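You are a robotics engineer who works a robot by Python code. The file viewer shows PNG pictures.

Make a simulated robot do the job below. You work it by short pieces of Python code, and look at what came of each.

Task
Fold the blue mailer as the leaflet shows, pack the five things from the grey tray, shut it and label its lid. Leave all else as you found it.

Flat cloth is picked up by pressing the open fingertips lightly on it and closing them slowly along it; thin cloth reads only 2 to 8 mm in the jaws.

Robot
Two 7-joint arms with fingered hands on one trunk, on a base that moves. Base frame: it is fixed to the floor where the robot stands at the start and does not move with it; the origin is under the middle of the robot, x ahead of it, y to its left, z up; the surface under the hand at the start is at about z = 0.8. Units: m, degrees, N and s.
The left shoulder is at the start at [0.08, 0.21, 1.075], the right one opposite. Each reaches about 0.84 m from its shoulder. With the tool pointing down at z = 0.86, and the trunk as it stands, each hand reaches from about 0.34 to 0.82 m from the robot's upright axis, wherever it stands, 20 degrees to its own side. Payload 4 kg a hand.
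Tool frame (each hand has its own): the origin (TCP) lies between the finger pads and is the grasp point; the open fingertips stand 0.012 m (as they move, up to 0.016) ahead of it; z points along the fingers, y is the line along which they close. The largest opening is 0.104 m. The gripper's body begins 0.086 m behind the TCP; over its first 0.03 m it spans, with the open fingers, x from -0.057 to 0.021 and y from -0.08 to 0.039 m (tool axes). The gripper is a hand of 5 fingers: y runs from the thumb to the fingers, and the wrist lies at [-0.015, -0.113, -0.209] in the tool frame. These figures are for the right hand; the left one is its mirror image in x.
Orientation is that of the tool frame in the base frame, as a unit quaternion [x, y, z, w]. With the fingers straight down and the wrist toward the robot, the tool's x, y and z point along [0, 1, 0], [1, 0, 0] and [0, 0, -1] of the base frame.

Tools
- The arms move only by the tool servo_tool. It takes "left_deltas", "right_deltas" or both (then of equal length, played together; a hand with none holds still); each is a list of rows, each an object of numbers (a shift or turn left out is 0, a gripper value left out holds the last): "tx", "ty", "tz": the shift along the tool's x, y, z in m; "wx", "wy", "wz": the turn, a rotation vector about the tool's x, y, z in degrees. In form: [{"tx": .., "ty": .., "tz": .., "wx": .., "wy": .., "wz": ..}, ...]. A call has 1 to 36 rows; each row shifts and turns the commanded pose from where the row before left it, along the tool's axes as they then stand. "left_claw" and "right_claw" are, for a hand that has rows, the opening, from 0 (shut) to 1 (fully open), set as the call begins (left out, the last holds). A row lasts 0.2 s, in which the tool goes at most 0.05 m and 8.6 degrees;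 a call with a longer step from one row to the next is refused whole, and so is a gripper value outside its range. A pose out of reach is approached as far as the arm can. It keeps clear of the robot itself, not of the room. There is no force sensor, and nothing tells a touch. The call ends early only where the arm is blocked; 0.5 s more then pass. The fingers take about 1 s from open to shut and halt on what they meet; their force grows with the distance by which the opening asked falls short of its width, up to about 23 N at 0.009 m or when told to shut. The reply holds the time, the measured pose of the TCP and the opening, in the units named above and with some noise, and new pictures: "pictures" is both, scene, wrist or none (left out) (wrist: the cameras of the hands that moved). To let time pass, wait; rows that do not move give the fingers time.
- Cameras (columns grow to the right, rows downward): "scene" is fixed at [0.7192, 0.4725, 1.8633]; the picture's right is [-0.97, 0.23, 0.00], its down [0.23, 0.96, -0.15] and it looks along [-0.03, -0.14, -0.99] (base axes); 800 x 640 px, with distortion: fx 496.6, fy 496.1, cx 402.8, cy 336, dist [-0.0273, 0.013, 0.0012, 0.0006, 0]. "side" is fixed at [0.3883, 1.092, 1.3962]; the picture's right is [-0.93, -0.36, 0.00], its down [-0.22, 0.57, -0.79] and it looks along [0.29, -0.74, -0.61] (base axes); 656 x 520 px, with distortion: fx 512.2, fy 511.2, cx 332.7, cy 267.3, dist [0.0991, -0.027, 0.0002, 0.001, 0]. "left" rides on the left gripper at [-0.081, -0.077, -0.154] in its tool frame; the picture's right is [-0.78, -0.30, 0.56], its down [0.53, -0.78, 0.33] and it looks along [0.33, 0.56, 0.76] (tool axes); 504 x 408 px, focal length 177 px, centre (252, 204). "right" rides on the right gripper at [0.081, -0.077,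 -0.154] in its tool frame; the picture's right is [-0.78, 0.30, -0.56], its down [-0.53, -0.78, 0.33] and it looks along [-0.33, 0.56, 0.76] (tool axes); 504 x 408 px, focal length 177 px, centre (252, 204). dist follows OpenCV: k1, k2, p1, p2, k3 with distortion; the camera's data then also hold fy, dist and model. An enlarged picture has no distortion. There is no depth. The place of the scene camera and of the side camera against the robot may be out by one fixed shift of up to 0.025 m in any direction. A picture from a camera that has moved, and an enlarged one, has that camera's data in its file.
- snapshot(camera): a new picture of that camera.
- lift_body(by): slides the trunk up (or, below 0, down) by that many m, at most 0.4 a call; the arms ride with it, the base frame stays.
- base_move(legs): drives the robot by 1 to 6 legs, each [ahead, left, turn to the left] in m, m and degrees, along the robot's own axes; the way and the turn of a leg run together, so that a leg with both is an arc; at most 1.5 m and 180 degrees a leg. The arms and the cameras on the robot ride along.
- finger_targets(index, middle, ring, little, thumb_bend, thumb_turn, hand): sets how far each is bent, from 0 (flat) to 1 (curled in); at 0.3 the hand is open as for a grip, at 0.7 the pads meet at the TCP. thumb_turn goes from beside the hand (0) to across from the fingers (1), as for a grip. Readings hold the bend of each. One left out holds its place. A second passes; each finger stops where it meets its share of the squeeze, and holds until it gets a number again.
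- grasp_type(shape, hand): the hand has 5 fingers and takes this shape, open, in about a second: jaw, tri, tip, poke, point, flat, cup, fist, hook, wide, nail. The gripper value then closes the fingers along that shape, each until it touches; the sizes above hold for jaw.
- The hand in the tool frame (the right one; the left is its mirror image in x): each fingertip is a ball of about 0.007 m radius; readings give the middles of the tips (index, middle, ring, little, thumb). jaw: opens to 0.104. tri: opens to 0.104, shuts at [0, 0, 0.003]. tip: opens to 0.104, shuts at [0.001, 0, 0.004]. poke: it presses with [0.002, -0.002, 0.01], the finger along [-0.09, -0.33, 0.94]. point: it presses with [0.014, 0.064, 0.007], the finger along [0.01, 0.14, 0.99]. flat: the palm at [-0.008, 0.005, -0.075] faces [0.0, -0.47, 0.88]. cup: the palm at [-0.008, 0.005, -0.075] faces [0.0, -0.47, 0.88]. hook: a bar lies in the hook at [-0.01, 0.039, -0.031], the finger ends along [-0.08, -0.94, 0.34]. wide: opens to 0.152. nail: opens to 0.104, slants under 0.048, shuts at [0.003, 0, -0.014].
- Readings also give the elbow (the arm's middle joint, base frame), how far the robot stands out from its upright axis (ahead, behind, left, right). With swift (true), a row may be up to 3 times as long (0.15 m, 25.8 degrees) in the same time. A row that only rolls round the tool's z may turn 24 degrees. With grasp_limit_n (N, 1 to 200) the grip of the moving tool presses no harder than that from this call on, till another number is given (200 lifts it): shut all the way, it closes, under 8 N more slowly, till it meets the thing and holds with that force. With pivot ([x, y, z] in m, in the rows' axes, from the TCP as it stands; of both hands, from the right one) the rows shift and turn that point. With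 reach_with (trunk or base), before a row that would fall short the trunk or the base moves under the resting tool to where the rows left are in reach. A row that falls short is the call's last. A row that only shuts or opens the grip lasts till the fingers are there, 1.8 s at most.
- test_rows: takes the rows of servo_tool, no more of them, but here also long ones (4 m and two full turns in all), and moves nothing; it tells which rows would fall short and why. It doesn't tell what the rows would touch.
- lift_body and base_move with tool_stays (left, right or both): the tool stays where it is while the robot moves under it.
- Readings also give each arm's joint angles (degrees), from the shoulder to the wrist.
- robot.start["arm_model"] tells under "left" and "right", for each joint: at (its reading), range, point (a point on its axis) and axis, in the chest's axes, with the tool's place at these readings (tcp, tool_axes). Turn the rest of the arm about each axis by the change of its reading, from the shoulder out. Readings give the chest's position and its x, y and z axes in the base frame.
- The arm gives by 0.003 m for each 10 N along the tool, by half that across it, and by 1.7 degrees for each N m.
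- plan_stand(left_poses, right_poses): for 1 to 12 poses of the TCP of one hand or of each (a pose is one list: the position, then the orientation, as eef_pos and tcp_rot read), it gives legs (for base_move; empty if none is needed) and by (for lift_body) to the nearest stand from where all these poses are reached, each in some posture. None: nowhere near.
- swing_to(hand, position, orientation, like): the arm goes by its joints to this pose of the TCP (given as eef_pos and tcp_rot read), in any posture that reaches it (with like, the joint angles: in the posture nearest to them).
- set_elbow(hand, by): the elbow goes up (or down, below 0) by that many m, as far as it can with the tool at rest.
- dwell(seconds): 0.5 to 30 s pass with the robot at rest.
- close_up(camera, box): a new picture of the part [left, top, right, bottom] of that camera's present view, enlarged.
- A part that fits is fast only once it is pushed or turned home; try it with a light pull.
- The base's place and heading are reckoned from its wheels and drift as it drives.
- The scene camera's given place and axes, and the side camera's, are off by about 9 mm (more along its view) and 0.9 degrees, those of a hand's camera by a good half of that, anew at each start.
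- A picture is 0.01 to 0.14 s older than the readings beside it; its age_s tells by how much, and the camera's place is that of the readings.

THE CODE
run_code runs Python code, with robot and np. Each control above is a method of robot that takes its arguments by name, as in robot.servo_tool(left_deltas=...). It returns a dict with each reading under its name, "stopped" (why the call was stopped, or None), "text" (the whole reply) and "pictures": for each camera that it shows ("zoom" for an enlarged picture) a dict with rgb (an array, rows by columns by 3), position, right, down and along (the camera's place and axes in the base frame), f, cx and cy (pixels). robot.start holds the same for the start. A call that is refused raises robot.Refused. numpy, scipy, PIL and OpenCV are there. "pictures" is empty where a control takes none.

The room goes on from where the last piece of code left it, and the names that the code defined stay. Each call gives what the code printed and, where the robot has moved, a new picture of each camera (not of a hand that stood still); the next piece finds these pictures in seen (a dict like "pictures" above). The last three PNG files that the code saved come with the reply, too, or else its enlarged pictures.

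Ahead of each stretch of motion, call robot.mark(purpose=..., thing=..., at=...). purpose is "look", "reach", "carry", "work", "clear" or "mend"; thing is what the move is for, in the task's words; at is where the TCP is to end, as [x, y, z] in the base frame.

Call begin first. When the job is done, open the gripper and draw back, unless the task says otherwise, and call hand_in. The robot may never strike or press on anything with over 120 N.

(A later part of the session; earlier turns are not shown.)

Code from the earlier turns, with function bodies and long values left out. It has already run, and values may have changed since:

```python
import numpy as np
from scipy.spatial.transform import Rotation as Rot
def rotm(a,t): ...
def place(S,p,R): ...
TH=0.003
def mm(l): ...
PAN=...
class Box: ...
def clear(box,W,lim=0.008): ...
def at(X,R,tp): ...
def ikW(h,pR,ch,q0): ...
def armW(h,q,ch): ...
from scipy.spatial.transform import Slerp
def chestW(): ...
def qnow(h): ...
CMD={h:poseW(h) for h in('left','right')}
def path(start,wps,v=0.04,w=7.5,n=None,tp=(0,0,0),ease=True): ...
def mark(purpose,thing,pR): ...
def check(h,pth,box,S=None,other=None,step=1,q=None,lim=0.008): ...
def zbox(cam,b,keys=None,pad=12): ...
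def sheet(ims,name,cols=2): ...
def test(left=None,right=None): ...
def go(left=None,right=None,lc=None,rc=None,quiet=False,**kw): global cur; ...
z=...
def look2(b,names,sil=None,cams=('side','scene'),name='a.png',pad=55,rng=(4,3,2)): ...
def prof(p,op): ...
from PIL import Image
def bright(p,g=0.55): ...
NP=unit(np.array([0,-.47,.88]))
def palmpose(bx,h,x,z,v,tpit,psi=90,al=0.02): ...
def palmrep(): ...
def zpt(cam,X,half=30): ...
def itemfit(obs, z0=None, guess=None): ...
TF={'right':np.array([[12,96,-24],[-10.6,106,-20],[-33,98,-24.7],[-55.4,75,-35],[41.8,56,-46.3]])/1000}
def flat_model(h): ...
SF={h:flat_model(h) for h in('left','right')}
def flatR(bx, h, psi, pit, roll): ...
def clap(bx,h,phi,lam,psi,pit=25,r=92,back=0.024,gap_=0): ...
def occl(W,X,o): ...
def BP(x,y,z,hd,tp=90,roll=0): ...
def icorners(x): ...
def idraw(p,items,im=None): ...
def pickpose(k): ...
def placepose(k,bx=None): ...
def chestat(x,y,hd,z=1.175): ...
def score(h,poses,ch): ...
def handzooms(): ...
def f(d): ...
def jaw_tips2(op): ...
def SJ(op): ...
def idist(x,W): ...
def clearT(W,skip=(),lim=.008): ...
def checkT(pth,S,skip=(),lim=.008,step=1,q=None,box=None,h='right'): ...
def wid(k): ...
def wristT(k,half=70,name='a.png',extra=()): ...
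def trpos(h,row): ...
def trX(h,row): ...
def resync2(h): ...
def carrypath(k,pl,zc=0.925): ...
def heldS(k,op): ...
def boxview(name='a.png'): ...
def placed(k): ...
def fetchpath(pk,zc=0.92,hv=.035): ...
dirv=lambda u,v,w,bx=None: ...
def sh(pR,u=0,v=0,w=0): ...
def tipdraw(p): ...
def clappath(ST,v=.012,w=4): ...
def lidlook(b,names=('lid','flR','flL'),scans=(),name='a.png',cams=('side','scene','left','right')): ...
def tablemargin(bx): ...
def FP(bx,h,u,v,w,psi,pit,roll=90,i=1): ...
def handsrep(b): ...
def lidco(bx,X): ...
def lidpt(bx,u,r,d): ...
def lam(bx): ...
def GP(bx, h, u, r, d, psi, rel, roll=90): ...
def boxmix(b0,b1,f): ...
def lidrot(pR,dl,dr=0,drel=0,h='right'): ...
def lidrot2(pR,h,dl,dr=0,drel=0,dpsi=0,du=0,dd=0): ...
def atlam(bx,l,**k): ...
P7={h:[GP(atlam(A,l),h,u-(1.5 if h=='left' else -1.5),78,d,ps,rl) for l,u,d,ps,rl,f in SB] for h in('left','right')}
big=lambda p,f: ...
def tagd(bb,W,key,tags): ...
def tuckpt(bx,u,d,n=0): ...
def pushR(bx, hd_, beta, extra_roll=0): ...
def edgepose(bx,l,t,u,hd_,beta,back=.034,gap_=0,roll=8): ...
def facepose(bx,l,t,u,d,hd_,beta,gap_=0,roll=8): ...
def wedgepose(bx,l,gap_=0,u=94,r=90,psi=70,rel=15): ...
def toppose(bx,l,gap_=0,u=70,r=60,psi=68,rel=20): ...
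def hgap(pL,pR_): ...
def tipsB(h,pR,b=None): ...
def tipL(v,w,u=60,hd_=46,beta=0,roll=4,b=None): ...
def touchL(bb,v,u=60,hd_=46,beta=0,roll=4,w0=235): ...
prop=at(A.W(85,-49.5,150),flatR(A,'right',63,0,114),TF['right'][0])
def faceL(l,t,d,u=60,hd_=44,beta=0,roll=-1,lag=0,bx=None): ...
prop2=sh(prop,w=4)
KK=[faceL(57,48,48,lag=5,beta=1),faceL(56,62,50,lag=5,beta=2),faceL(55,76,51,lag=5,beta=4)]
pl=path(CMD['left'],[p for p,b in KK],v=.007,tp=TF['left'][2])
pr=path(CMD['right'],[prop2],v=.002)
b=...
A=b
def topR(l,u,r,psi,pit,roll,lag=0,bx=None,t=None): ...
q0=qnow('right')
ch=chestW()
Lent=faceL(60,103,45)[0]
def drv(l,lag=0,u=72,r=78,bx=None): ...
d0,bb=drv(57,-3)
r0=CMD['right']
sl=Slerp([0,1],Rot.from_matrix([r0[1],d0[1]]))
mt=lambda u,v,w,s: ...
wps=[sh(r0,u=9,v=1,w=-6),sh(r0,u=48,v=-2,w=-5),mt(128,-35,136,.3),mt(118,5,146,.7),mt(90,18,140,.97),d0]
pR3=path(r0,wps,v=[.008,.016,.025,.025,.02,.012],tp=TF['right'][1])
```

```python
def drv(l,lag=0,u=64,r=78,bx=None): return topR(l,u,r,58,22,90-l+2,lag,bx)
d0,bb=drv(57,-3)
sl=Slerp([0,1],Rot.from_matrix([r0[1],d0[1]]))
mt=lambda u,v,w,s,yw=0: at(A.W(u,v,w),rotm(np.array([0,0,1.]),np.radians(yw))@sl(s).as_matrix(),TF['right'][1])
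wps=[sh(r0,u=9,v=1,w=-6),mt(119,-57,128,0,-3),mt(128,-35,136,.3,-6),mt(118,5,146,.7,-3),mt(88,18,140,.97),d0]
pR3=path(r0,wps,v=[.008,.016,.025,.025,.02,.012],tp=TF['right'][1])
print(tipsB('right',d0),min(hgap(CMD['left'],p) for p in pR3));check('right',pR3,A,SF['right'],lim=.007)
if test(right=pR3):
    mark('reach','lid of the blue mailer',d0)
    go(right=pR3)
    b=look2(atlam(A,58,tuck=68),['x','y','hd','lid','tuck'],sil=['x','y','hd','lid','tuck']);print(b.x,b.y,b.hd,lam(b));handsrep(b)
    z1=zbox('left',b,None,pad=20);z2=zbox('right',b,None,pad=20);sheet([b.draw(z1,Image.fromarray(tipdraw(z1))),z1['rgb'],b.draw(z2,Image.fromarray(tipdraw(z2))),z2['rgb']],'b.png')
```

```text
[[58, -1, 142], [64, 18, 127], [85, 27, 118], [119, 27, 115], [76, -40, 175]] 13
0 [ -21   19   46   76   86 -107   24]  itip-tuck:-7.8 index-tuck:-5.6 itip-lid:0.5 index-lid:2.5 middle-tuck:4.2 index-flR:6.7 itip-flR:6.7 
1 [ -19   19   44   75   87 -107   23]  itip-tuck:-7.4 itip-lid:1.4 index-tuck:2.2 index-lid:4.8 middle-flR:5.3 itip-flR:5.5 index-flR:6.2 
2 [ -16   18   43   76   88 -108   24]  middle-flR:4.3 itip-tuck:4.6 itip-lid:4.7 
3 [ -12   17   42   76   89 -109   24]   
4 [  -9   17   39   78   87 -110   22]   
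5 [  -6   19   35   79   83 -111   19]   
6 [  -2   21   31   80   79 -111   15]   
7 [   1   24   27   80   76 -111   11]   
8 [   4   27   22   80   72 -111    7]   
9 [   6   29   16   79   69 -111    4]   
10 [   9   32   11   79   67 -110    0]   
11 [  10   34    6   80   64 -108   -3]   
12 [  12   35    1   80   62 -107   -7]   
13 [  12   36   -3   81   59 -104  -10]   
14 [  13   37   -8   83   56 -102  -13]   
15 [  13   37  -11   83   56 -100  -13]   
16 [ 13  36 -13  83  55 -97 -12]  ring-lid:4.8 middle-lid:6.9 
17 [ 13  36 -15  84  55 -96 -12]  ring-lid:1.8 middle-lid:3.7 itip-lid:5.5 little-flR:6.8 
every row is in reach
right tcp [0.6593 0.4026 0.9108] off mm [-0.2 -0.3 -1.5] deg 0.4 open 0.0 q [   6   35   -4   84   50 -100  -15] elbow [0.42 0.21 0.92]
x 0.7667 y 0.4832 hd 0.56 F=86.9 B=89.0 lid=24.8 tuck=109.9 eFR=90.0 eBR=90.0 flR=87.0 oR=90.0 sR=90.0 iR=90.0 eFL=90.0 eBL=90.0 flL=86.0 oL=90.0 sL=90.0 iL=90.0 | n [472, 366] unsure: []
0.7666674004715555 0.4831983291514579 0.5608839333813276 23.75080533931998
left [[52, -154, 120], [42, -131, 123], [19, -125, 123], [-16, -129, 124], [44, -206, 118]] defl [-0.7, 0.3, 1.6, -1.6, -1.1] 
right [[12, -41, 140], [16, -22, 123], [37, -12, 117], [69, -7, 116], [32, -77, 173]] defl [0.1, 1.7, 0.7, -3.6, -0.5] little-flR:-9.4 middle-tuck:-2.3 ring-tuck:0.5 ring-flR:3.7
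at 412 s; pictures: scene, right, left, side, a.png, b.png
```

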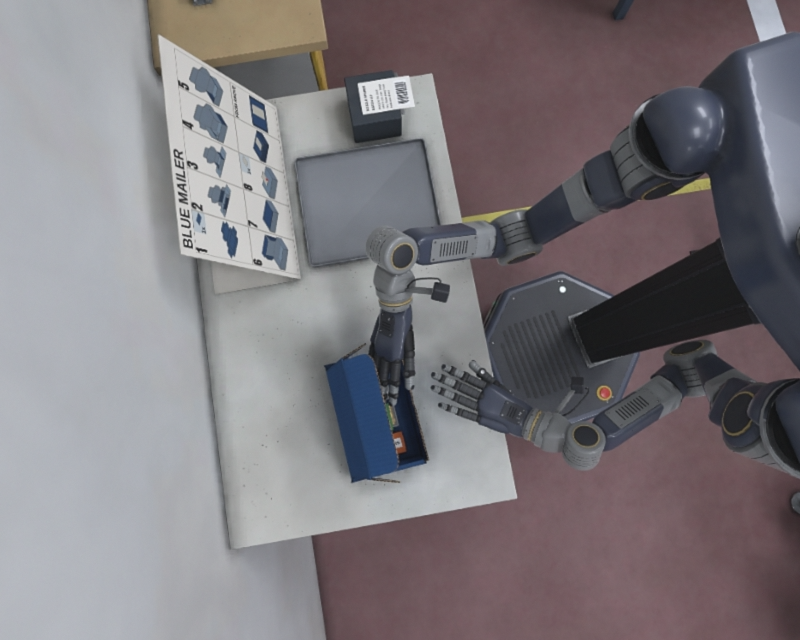

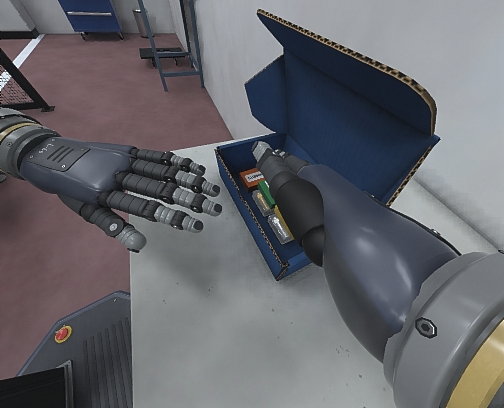

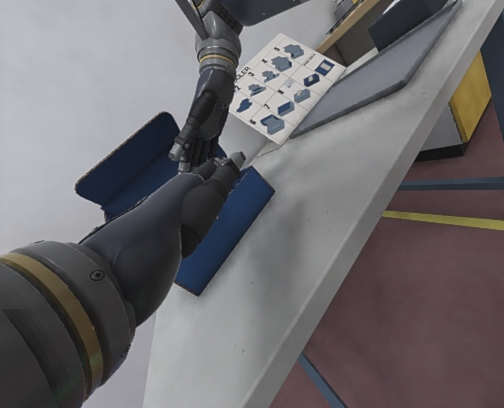

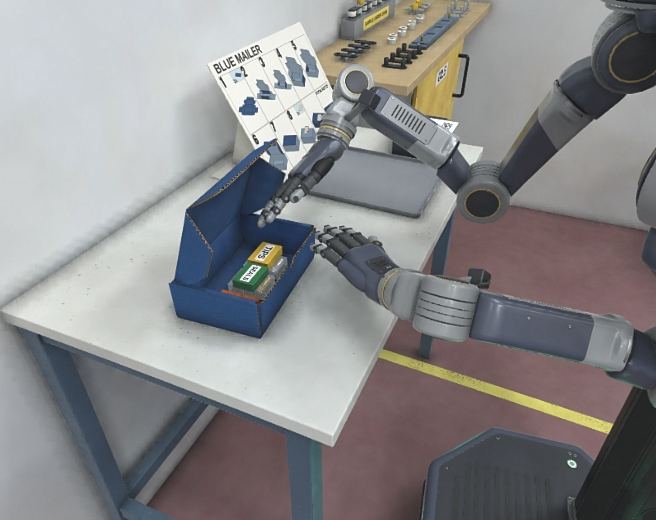

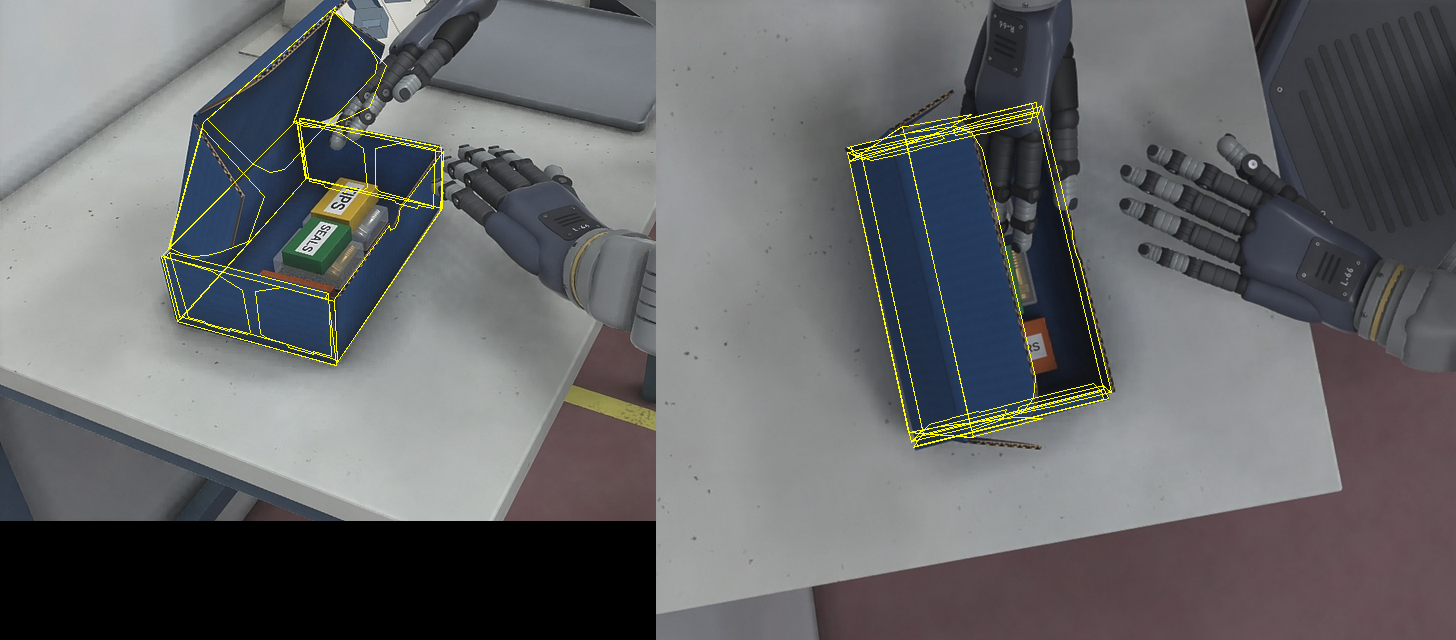

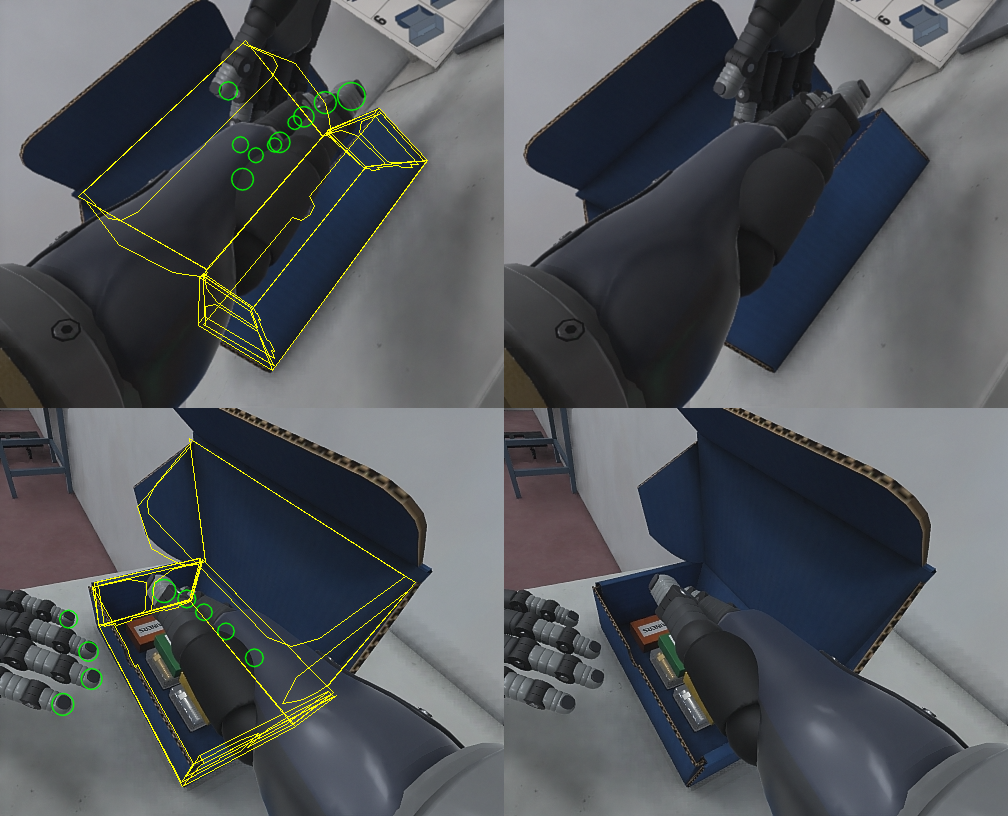

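```python
b0=atlam(b,20,tuck=35,flR=60,flL=60)
b=look2(b0,['x','y','hd','lid','tuck','flR','flL'],sil=['x','y','hd','lid','tuck','flR','flL']);print(b.x,b.y,b.hd,lam(b));handsrep(b)
z1=zbox('left',b,None,pad=20);z2=zbox('right',b,None,pad=20);sheet([b.draw(z1,Image.fromarray(tipdraw(z1))),z1['rgb'],b.draw(z2,Image.fromarray(tipdraw(z2))),z2['rgb']],'b.png')
sheet([p['rgb'] for p in PICS],'c.png')
```

```text
x 0.7655 y 0.4834 hd 1.29 F=86.9 B=89.0 lid=20.2 tuck=36.4 eFR=90.0 eBR=90.0 flR=72.5 oR=90.0 sR=90.0 iR=90.0 eFL=90.0 eBL=90.0 flL=73.2 oL=90.0 sL=90.0 iL=90.0 | n [655, 431] unsure: []
0.7655353518951333 0.48341459073203036 1.2852398884561518 19.167845868159645
left [[50, -153, 120], [41, -130, 123], [18, -124, 123], [-17, -127, 124], [42, -205, 118]] defl [-0.7, 0.3, 1.6, -1.6, -1.1] 
right [[12, -40, 140], [16, -21, 123], [37, -11, 117], [70, -7, 116], [32, -76, 173]] defl [0.1, 1.7, 0.7, -3.6, -0.5] little-flR:5.1
at 412 s; pictures: a.png, b.png, c.png
```

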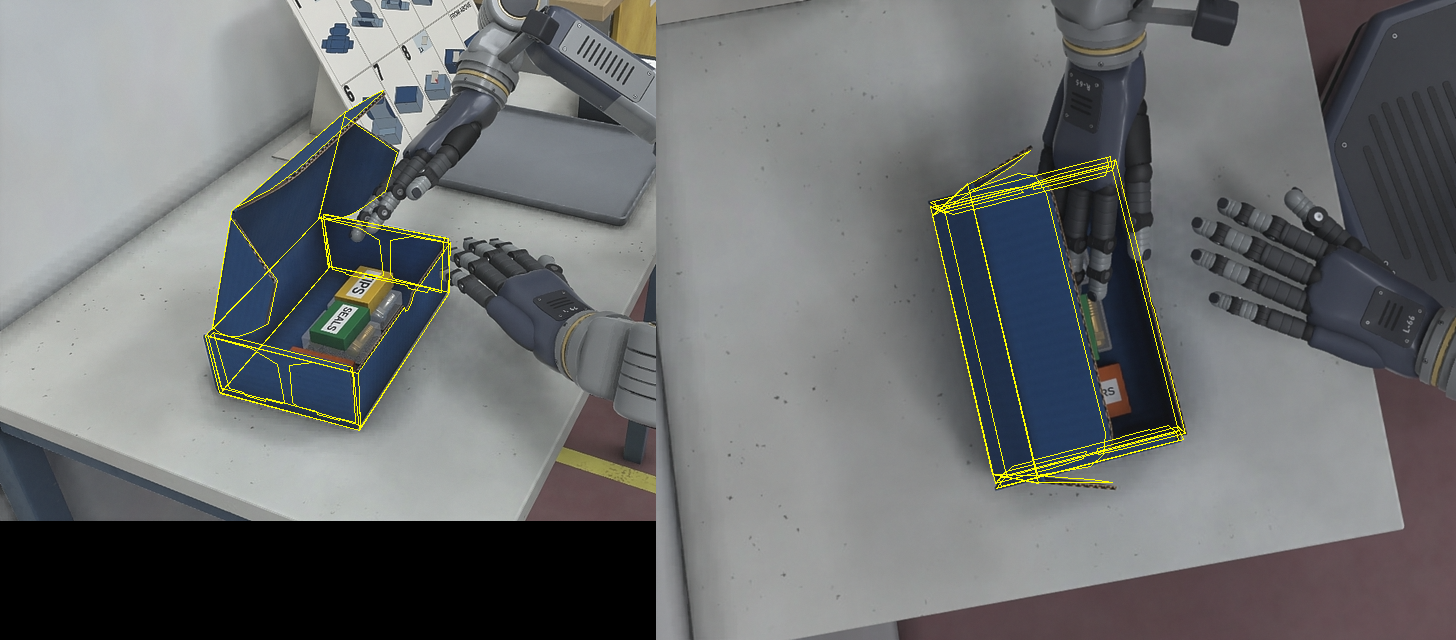

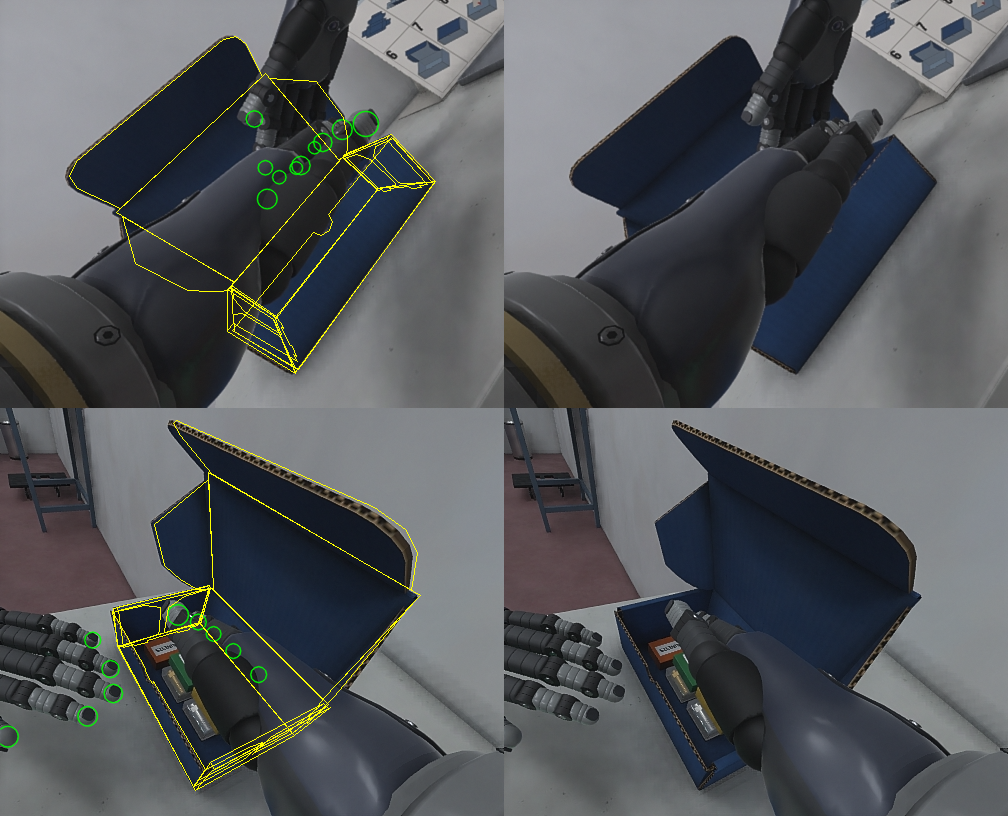

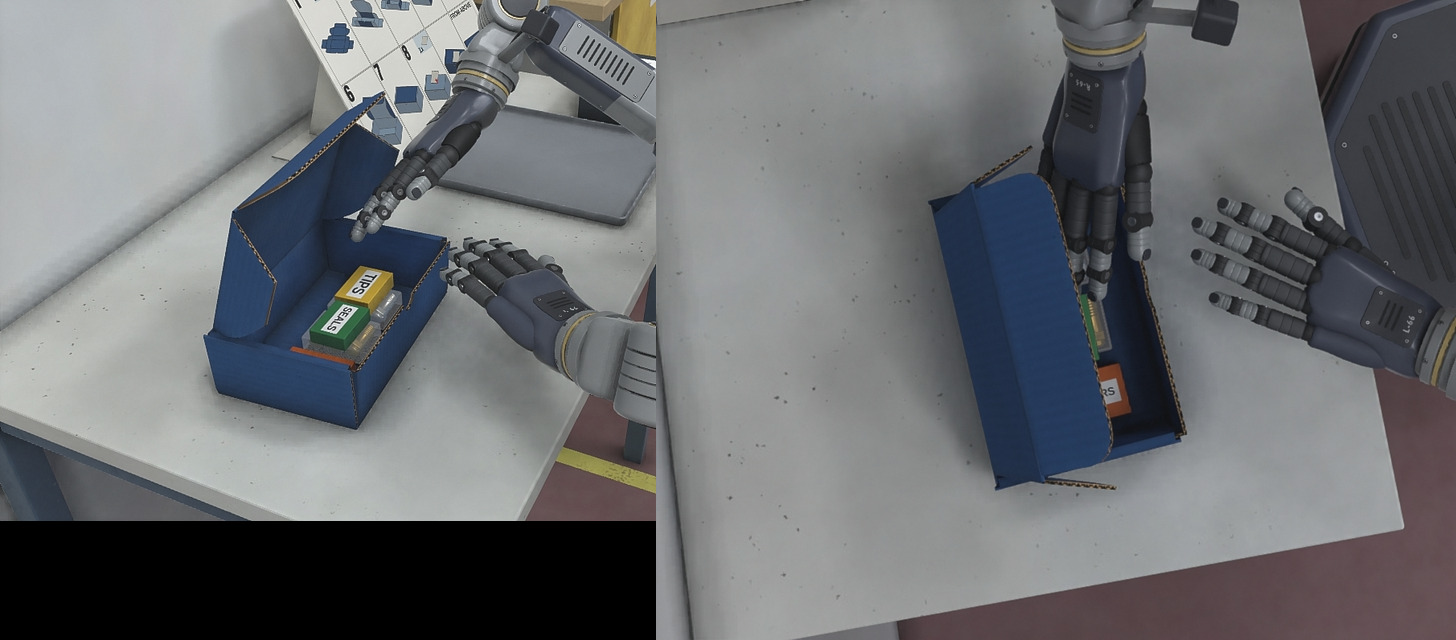

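```python
A=b
for k in ('iR','sR','oR','flR','iL','sL','oL','flL'):
    R_,t_=A.frames()[k];P=np.array([A.B(t_+R_@mm([x,y,0])) for x,y in PAN[k][3]]);print(k,np.round(P,1).tolist() if k.startswith('fl') else (np.round(P.min(0),1),np.round(P.max(0),1)))
print(TH)
zs=[zpt('side',A.W(-110,55,80),28),zpt('side',A.W(110,55,80),28),zpt('scene',A.W(-110,45,85),28),zpt('scene',A.W(110,45,85),28)]
sheet([bright(z['rgb']) if not isinstance(bright(z['rgb']),dict) else z['rgb'] for z in zs],'a.png')
z=zpt('right',A.W(-110,55,80),40);sheet([bright(z['rgb']),A.draw(z)],'b.png')
```

```text
iR (array([109.5, -72. ,  -0. ]), array([109.5,  72. ,  73. ]))
sR (array([109.5, -72. ,  73. ]), array([116.,  72.,  73.]))
oR (array([116. , -75.5,   1.5]), array([116. ,  75.5,  73. ]))
flR [[105.0, 75.6, 74.4], [108.3, 65.0, 72.8], [111.6, 53.1, 75.0], [114.9, 39.9, 81.0], [118.6, 23.9, 92.4], [123.7, -0.6, 113.5], [123.7, -17.7, 162.6], [105.0, 30.6, 203.8]]
iL (array([-109.5,  -72. ,   -0. ]), array([-109.5,   72. ,   73. ]))
sL (array([-116.,  -72.,   73.]), array([-109.5,   72. ,   73. ]))
oL (array([-116. ,  -75.5,    1.5]), array([-116. ,   75.5,   73. ]))
flL [[-105.0, 30.6, 203.8], [-122.9, -17.9, 162.6], [-122.9, -0.8, 113.5], [-118.0, 23.7, 92.3], [-114.5, 39.8, 81.0], [-111.4, 53.1, 75.0], [-108.2, 65.0, 72.8], [-105.0, 75.6, 74.4]]
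0.003
Traceback (most recent call last):
  File "code243", line 6, in <module>
    sheet([bright(z['rgb']) if not isinstance(bright(z['rgb']),dict) else z['rgb'] for z in zs],'a.png')
                                              ~~~~~~^^^^^^^^^^
  File "code157", line 4, in bright
    q=dict(p);q['rgb']=(255*(p['rgb']/255.)**g).astype(np.uint8);return q
ValueError: dictionary update sequence element #0 has length 656; 2 is required
at 412 s; pictures: 1075_zoom.png, 1077_zoom.png, 1079_zoom.png
```

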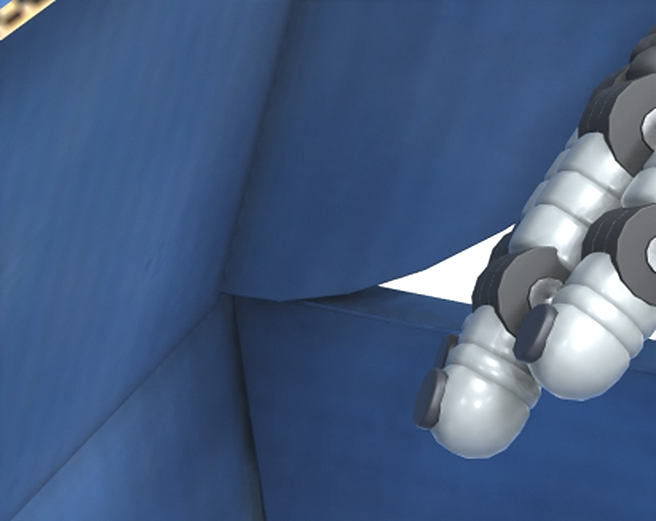

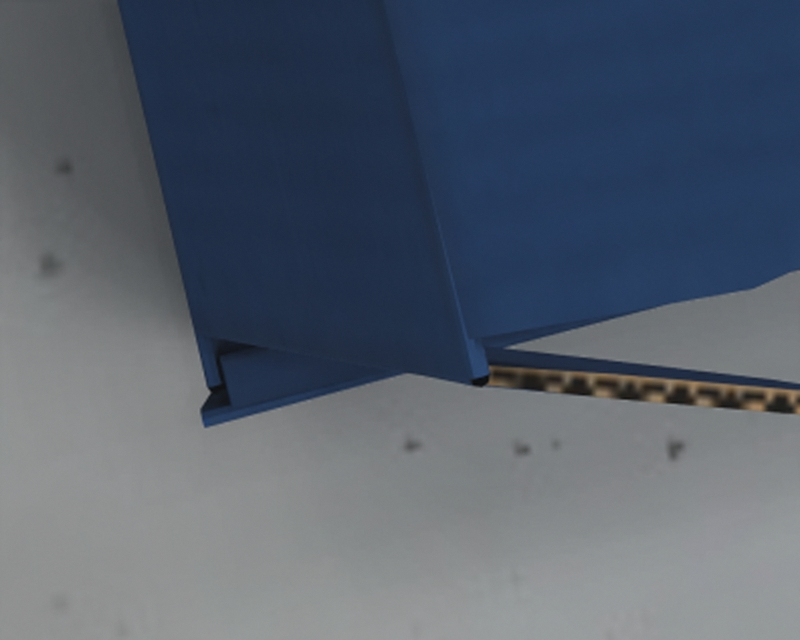

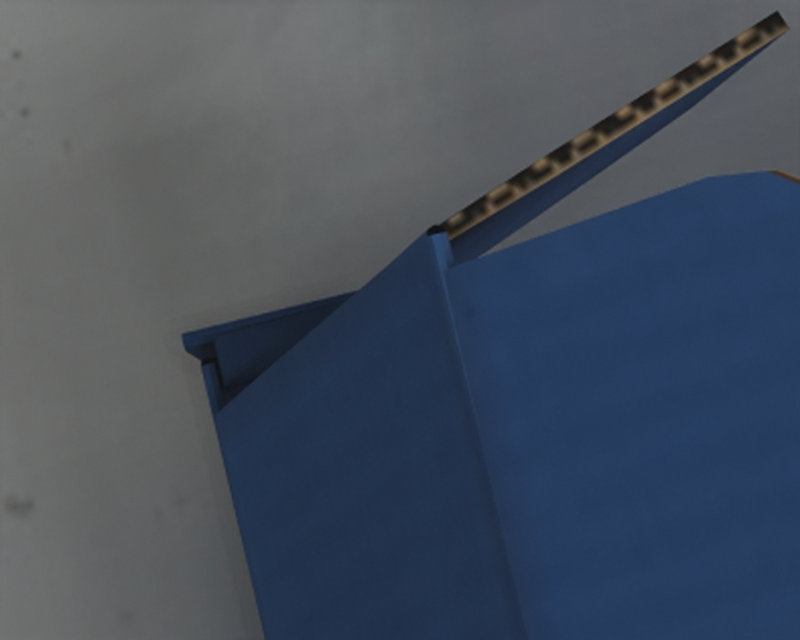

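```python
import linecache
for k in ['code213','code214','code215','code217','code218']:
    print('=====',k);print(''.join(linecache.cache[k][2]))
bo=Box(0.7095248841365327,0.5089282410956606,-4.5278336222051525,**A.a)
for h in('left','right'):
    for p in P7[h]: print(h,tipsB(h,p,bo))
```

```text
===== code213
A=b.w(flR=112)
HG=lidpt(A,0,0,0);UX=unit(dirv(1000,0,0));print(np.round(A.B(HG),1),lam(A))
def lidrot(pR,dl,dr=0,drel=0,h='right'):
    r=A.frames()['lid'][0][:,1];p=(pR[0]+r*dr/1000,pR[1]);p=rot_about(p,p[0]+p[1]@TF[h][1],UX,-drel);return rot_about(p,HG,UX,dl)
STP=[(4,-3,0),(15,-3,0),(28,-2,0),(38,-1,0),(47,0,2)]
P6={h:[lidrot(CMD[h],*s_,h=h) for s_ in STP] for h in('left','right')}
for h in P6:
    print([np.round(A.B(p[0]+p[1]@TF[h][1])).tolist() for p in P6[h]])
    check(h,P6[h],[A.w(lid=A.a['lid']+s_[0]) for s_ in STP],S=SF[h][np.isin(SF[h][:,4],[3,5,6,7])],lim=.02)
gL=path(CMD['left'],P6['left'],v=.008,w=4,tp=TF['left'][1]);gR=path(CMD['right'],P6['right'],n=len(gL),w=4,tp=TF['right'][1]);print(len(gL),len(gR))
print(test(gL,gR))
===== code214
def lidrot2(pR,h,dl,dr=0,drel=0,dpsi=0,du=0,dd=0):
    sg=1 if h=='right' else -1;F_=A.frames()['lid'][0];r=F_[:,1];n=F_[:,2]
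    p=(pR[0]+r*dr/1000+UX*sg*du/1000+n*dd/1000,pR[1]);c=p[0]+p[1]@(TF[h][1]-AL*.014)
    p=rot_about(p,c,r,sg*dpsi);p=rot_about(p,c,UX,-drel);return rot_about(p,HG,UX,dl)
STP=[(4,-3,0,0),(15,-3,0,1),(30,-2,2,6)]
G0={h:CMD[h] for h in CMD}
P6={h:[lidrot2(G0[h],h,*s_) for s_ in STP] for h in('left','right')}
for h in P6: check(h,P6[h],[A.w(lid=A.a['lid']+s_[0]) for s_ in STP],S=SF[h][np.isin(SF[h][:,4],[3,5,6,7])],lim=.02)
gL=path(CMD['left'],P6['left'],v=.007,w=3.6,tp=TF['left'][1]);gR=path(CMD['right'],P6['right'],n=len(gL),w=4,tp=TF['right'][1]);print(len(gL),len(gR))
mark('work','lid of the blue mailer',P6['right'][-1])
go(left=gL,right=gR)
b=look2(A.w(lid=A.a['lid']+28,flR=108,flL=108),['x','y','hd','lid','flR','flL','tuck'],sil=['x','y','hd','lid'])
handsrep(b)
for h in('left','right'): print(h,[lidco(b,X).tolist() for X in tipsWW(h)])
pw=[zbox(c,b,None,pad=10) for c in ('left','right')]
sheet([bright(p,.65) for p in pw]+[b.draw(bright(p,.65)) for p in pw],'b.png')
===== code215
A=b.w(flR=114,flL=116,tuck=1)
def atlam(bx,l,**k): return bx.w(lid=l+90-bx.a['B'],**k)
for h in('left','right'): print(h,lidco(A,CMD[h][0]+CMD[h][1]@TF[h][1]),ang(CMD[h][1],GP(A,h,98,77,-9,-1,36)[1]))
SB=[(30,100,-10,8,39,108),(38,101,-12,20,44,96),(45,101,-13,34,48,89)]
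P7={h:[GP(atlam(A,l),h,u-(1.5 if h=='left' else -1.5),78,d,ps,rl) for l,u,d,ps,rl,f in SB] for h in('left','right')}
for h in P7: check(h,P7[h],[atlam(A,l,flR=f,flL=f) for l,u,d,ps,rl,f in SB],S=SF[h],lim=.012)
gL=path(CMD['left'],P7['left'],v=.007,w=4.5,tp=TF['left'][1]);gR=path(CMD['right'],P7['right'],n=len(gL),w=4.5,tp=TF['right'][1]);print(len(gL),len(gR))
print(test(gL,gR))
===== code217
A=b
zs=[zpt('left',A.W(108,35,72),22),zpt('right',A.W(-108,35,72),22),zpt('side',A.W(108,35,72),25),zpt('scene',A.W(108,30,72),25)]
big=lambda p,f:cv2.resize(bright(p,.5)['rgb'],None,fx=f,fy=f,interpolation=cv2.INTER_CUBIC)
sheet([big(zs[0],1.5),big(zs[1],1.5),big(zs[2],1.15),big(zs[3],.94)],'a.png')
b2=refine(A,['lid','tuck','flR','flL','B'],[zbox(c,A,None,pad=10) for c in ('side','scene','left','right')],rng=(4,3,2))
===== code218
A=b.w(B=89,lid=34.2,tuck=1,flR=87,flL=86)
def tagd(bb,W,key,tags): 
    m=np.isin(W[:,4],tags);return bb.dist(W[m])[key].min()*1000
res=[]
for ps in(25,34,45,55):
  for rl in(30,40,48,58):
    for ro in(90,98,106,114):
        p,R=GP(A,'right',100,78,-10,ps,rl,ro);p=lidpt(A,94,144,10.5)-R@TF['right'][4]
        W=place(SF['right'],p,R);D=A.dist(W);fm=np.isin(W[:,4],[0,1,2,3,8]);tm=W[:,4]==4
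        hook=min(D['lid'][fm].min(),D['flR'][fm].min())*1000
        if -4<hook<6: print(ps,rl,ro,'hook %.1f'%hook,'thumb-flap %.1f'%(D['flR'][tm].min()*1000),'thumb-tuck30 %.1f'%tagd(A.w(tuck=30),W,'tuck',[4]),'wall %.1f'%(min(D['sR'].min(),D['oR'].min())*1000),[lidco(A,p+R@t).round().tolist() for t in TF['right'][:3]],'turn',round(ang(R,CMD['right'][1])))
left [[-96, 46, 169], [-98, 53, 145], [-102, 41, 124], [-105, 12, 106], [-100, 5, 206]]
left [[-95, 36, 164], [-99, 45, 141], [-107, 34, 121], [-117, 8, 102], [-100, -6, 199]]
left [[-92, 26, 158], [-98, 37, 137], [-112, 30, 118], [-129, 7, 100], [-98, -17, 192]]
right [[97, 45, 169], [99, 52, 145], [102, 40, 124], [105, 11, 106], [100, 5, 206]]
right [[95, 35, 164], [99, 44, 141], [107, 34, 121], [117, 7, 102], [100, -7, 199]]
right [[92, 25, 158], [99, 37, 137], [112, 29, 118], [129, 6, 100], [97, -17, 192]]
at 412 s; pictures: none, as the robot has not moved
```

```python
def flp(l): return float(np.interp(l,[19,24,31,39,46],[73,79,83,85,86.5]))
def st(l,t,bx=None): return atlam(bx or A,l,tuck=t,flR=flp(l),flL=flp(l))
def edgeL(l,t,ov,u=15,hd_=46,beta=27,roll=-1,lag=0,bx=None):
    # ring tip ov mm past the tuck's edge, hand plane rising to the back by beta
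    bb=st(l,t,bx);R=pushR(bb,hd_,beta,roll);n=R@NP;e=dirv(0,np.cos(np.radians(beta)),np.sin(np.radians(beta)),bb)
    p,R=at(tuckpt(bb,u,65)+e*ov-n*.035,R,TF['left'][2])
    for _ in range(20): p=p+n*bb.dist(place(SF['left'],p,R))['tuck'].min()*.9
    return (p+n*lag/1000,R),bb
KE=[edgeL(19,36,20,lag=-18),edgeL(19,36,20),edgeL(22,52,20,lag=2),edgeL(25,66,20,lag=3),edgeL(28,78,20,lag=4),edgeL(34,88,19,lag=5,beta=28),edgeL(45,90,18,lag=5,beta=26)]
for p,bb in KE: print(round(lam(bb)),bb.a['tuck'],tipsB('left',p),'edge',np.round(A.B(tuckpt(bb,0,65)))[1:],clear(bb,place(SF['left'],*p),.004))
l0=CMD['left'];slL=Slerp([0,1],Rot.from_matrix([l0[1],KE[0][0][1]]))
ml=lambda u,v,w,s: at(A.W(u,v,w),slL(s).as_matrix(),TF['left'][2])
pa=path(l0,[ml(15,-105,190,.4),ml(15,-62,262,.85),KE[0][0],KE[1][0]],v=[.035,.035,.03,.012],tp=TF['left'][2])
checkT(pa,SF['left'],h='left',lim=.012)
q=qnow('left')
for pp in pa: q,e=ikW('left',pp,chestW(),q)
check('left',[p for p,b in KE[2:]],[b for p,b in KE[2:]],SF['left'],q=q,lim=.02)
r0=CMD['right'];dw,_=topR(46,60,78,62,30,46);print(tipsB('right',dw),clear(st(46,90),place(SF['right'],*dw),.008))
slR=Slerp([0,1],Rot.from_matrix([r0[1],dw[1]]));mr=lambda u,v,w,s: at(A.W(u,v,w),slR(s).as_matrix(),TF['right'][1])
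pb=path(r0,[mr(60,-48,130,.2),mr(125,-52,142,.6),mr(152,-25,152,1)],v=.03,tp=TF['right'][1])
checkT(pb,SF['right'],lim=.015)
print([hgap(([l0]*2+pa)[min(i,len(pa)+1)],pb[min(i,len(pb)-1)]) for i in range(len(pa)+2)])
```

```text
19 36 [[46, -46, 260], [38, -26, 272], [15, -17, 277], [-18, -18, 275], [33, -94, 236]] edge [-24. 247.] 
19 36 [[45, -38, 244], [37, -17, 256], [15, -9, 261], [-19, -10, 259], [33, -85, 220]] edge [-24. 247.] middle-tuck:0.0 ring-tuck:1.8
22 52 [[45, -53, 220], [37, -33, 233], [15, -25, 238], [-19, -25, 236], [33, -101, 197]] edge [-41. 225.] middle-tuck:-1.9 ring-tuck:-0.0 little-tuck:2.3
25 66 [[45, -62, 198], [37, -42, 210], [15, -34, 215], [-19, -34, 213], [33, -110, 174]] edge [-50. 203.] middle-tuck:-2.7 ring-tuck:-1.1 little-tuck:1.2
28 78 [[45, -67, 178], [37, -46, 190], [15, -38, 195], [-19, -39, 193], [33, -114, 154]] edge [-54. 183.] middle-tuck:-3.9 little-tuck:-2.8 ring-tuck:-1.3
34 88 [[45, -75, 155], [37, -54, 167], [15, -46, 173], [-19, -47, 171], [33, -122, 130]] edge [-60. 158.] little-tuck:-5.0 middle-tuck:-3.9 ring-tuck:-3.8
45 90 [[45, -90, 130], [37, -69, 142], [15, -61, 147], [-19, -62, 145], [33, -138, 107]] edge [-72. 129.] little-tuck:-4.7 ring-tuck:-3.9 middle-tuck:-1.5
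0 [ 49 -19 -44 117  45 -62 -67]   |  
1 [ 49 -14 -46 118  47 -60 -66]   |  other 22
2 [ 49  -8 -49 118  49 -58 -64]   |  other 15
3 [ 48   1 -52 116  52 -54 -59]   |  other 30
4 [ 46  10 -54 113  55 -49 -57]   |  
5 [ 43  18 -54 107  59 -43 -55]   |  
6 [ 40  24 -53 102  63 -39 -57]   |  
7 [ 39  24 -53 100  65 -38 -60]  itip-tuck:7.5 middle-tuck:8.7 ring-tuck:10.4 |  
8 [ 40  23 -53  99  66 -37 -62]  middle-tuck:0.5 ring-tuck:2.3 little-tuck:4.7 itip-tuck:4.8 |  other 24
0 [ 43  17 -55 100  68 -38 -69]  middle-tuck:-1.9 ring-tuck:-0.0 little-tuck:2.3 itip-tuck:5.5 index-tuck:16.4 
1 [ 46  12 -56  99  71 -39 -77]  middle-tuck:-2.7 ring-tuck:-1.1 little-tuck:1.2 itip-tuck:5.7 index-tuck:16.5 
2 [ 48   9 -56  97  74 -39 -84]  middle-tuck:-3.9 little-tuck:-2.8 ring-tuck:-1.3 itip-tuck:6.2 index-tuck:16.8 
3 [ 50   5 -55  95  78 -41 -94]  little-tuck:-5.0 middle-tuck:-3.9 ring-tuck:-3.8 itip-tuck:7.3 index-tuck:18.1 
4 [ 52  -2 -53  95  77 -45 -98]  little-tuck:-4.7 ring-tuck:-3.9 middle-tuck:-1.5 itip-tuck:9.5 
[[54, 12, 153], [60, 28, 134], [82, 34, 125], [115, 32, 123], [69, -19, 195]] ring-lid:0.0 middle-lid:2.0 little-flR:3.2 little-lid:3.8 itip-lid:4.8 ring-flR:7.9
0 [   8   34   -5   86   51 -101  -14]  little-flR:10.6 |  
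1 [  12   32   -6   90   53 -105  -13]   |  
2 [  16   33   -7   90   55 -108  -12]   |  
3 [  21   35   -9   89   58 -111  -11]   |  
4 [  27   38  -13   88   62 -113   -9]   |  
5 [  31   43  -19   82   66 -113   -6]   |  
6 [  33   47  -22   78   69 -112   -5]   |  
[52, 52, 52, 63, 79, 98, 107, 108, 113, 112, 110]
at 412 s; pictures: none, as the robot has not moved
```

```python
dw,_=topR(48,60,78,56,27,44);slR=Slerp([0,1],Rot.from_matrix([r0[1],dw[1]]))
pb=path(r0,[mr(60,-46,130,.2),mr(122,-48,142,.6),mr(150,-22,152,1)],v=.03,tp=TF['right'][1])
checkT(pb,SF['right'],lim=.015,step=2)
ps=path(KE[1][0],[p for p,b in KE[2:5]],v=.010,tp=TF['left'][2])
pl=[l0]*1+pa;print(len(pl),len(ps),min(hgap(pl[min(i,len(pl)-1)],pb[min(i,len(pb)-1)]) for i in range(len(pl))))
if test(left=pl+ps,right=pb):
    mark('mend','tuck of the blue mailer',KE[4][0])
    go(left=pl+ps,right=pb)
    b=look2(st(28,76),['x','y','hd','lid','tuck','flR','flL'],sil=['x','y','hd','lid','tuck']);print(b.x,b.y,b.hd,lam(b));handsrep(b)
```

```text
0 [   8   34   -5   86   51 -101  -14]  little-flR:10.6 |  
2 [  16   32   -7   91   55 -106  -12]   |  
4 [  24   34  -10   91   59 -111   -9]   |  
6 [  30   41  -15   85   63 -111   -4]   |  
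10 9 37
every row is in reach
left tcp [0.6905 0.4973 0.9012] off mm [-0.7 -1.2  1.4] deg 0.4 open 0.0 q [ 46   8 -54  98  73 -39 -84] elbow [0.23 0.67 0.88]
right tcp [0.6483 0.2831 0.9521] off mm [-2.1 -0.4 -1.3] deg 0.4 open 0.0 q [  27   40  -10   85   60 -113   -6] elbow [0.44 0.15 0.94]
x 0.7656 y 0.4834 hd 1.18 F=86.9 B=89.0 lid=24.1 tuck=82.5 eFR=90.0 eBR=90.0 flR=84.2 oR=90.0 sR=90.0 iR=90.0 eFL=90.0 eBL=90.0 flL=82.5 oL=90.0 sL=90.0 iL=90.0 | n [461, 573] unsure: []
0.7656226413565924 0.4833923493161588 1.1801437214148487 23.130624683258688
left [[46, -68, 180], [38, -47, 192], [15, -38, 195], [-19, -41, 196], [33, -114, 157]] defl [-0.7, -0.2, 1.5, -1.6, -1.1] little-tuck:-3.7 middle-tuck:-3.3 ring-tuck:-1.9
right [[143, -40, 168], [150, -25, 149], [171, -21, 141], [204, -21, 141], [157, -73, 207]] defl [0.1, 1.7, 1.7, -3.6, -0.5]
at 416 s; pictures: scene, right, left, side, a.png
```

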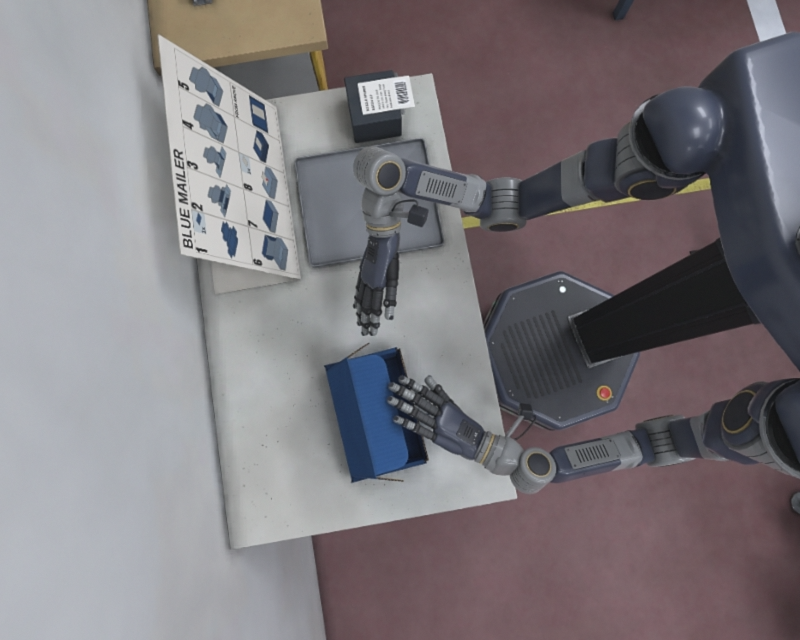

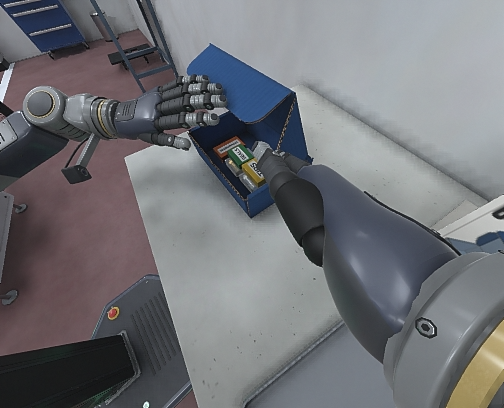

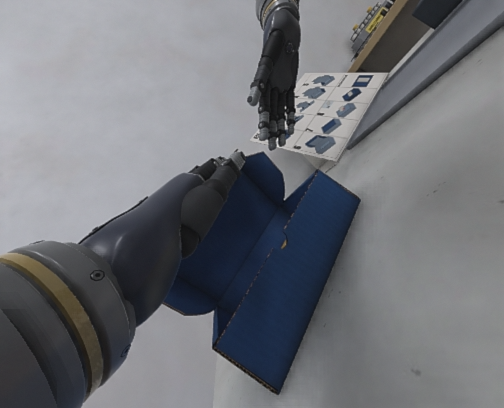

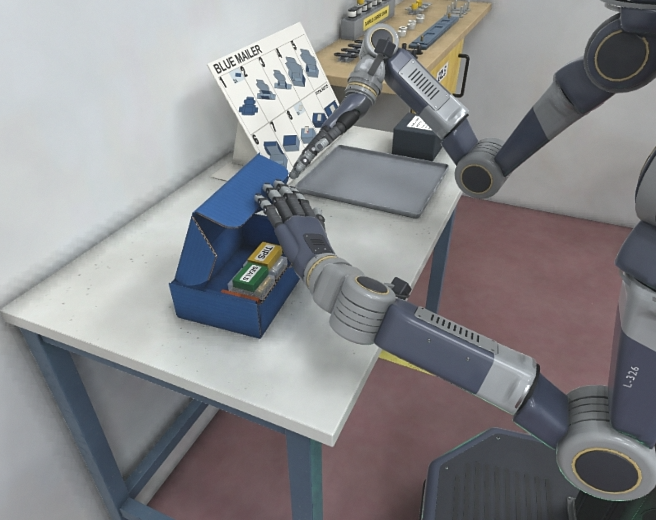

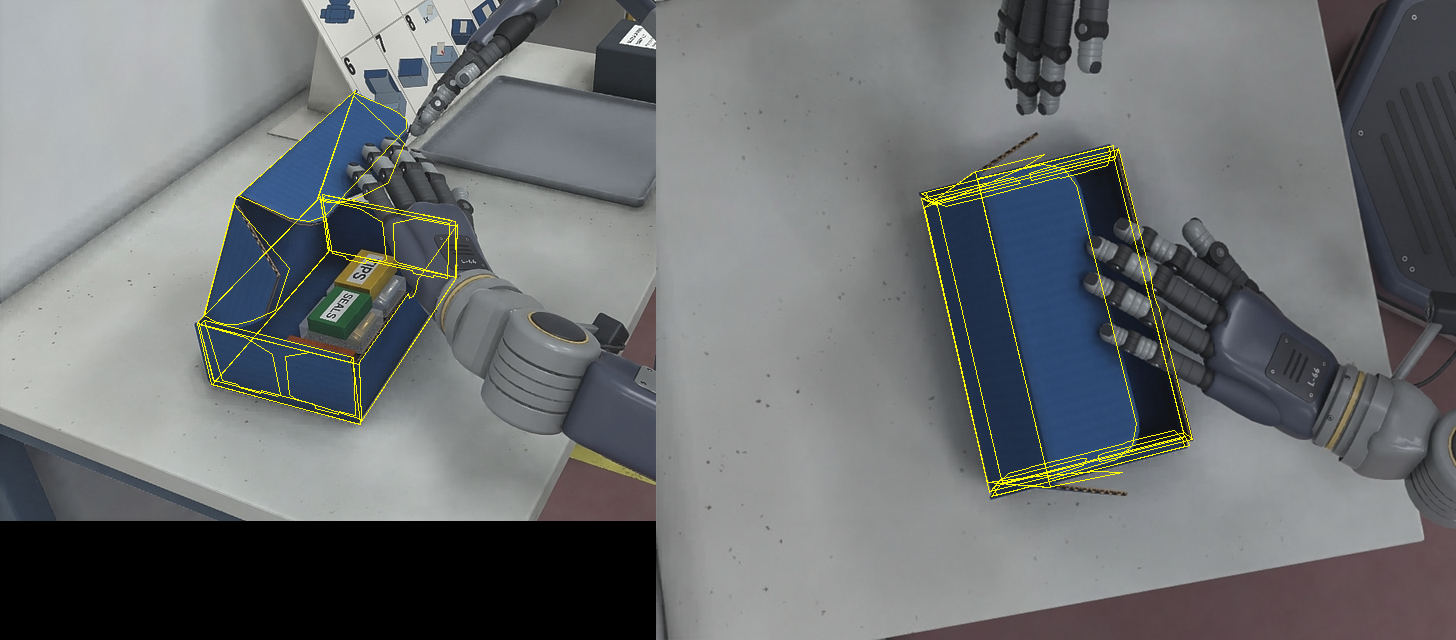

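```python
b1=b.w(flR=70,flL=70)
b=look2(b1,['lid','tuck','flR','flL'],sil=['flR','flL']);print(lam(b))
zs=[zpt('side',b.W(-110,55,80),28),zpt('side',b.W(110,55,80),28),zpt('left',b.W(-110,55,80),25),zpt('left',b.W(110,55,80),20)]
sheet([bright(z)['rgb'] for z in zs],'b.png')
```

```text
x 0.7656 y 0.4834 hd 1.18 F=86.9 B=89.0 lid=24.2 tuck=82.6 eFR=90.0 eBR=90.0 flR=76.2 oR=90.0 sR=90.0 iR=90.0 eFL=90.0 eBL=90.0 flL=68.8 oL=90.0 sL=90.0 iL=90.0 | n [476, 564] unsure: []
23.167894180781033
at 416 s; pictures: a.png, b.png
```

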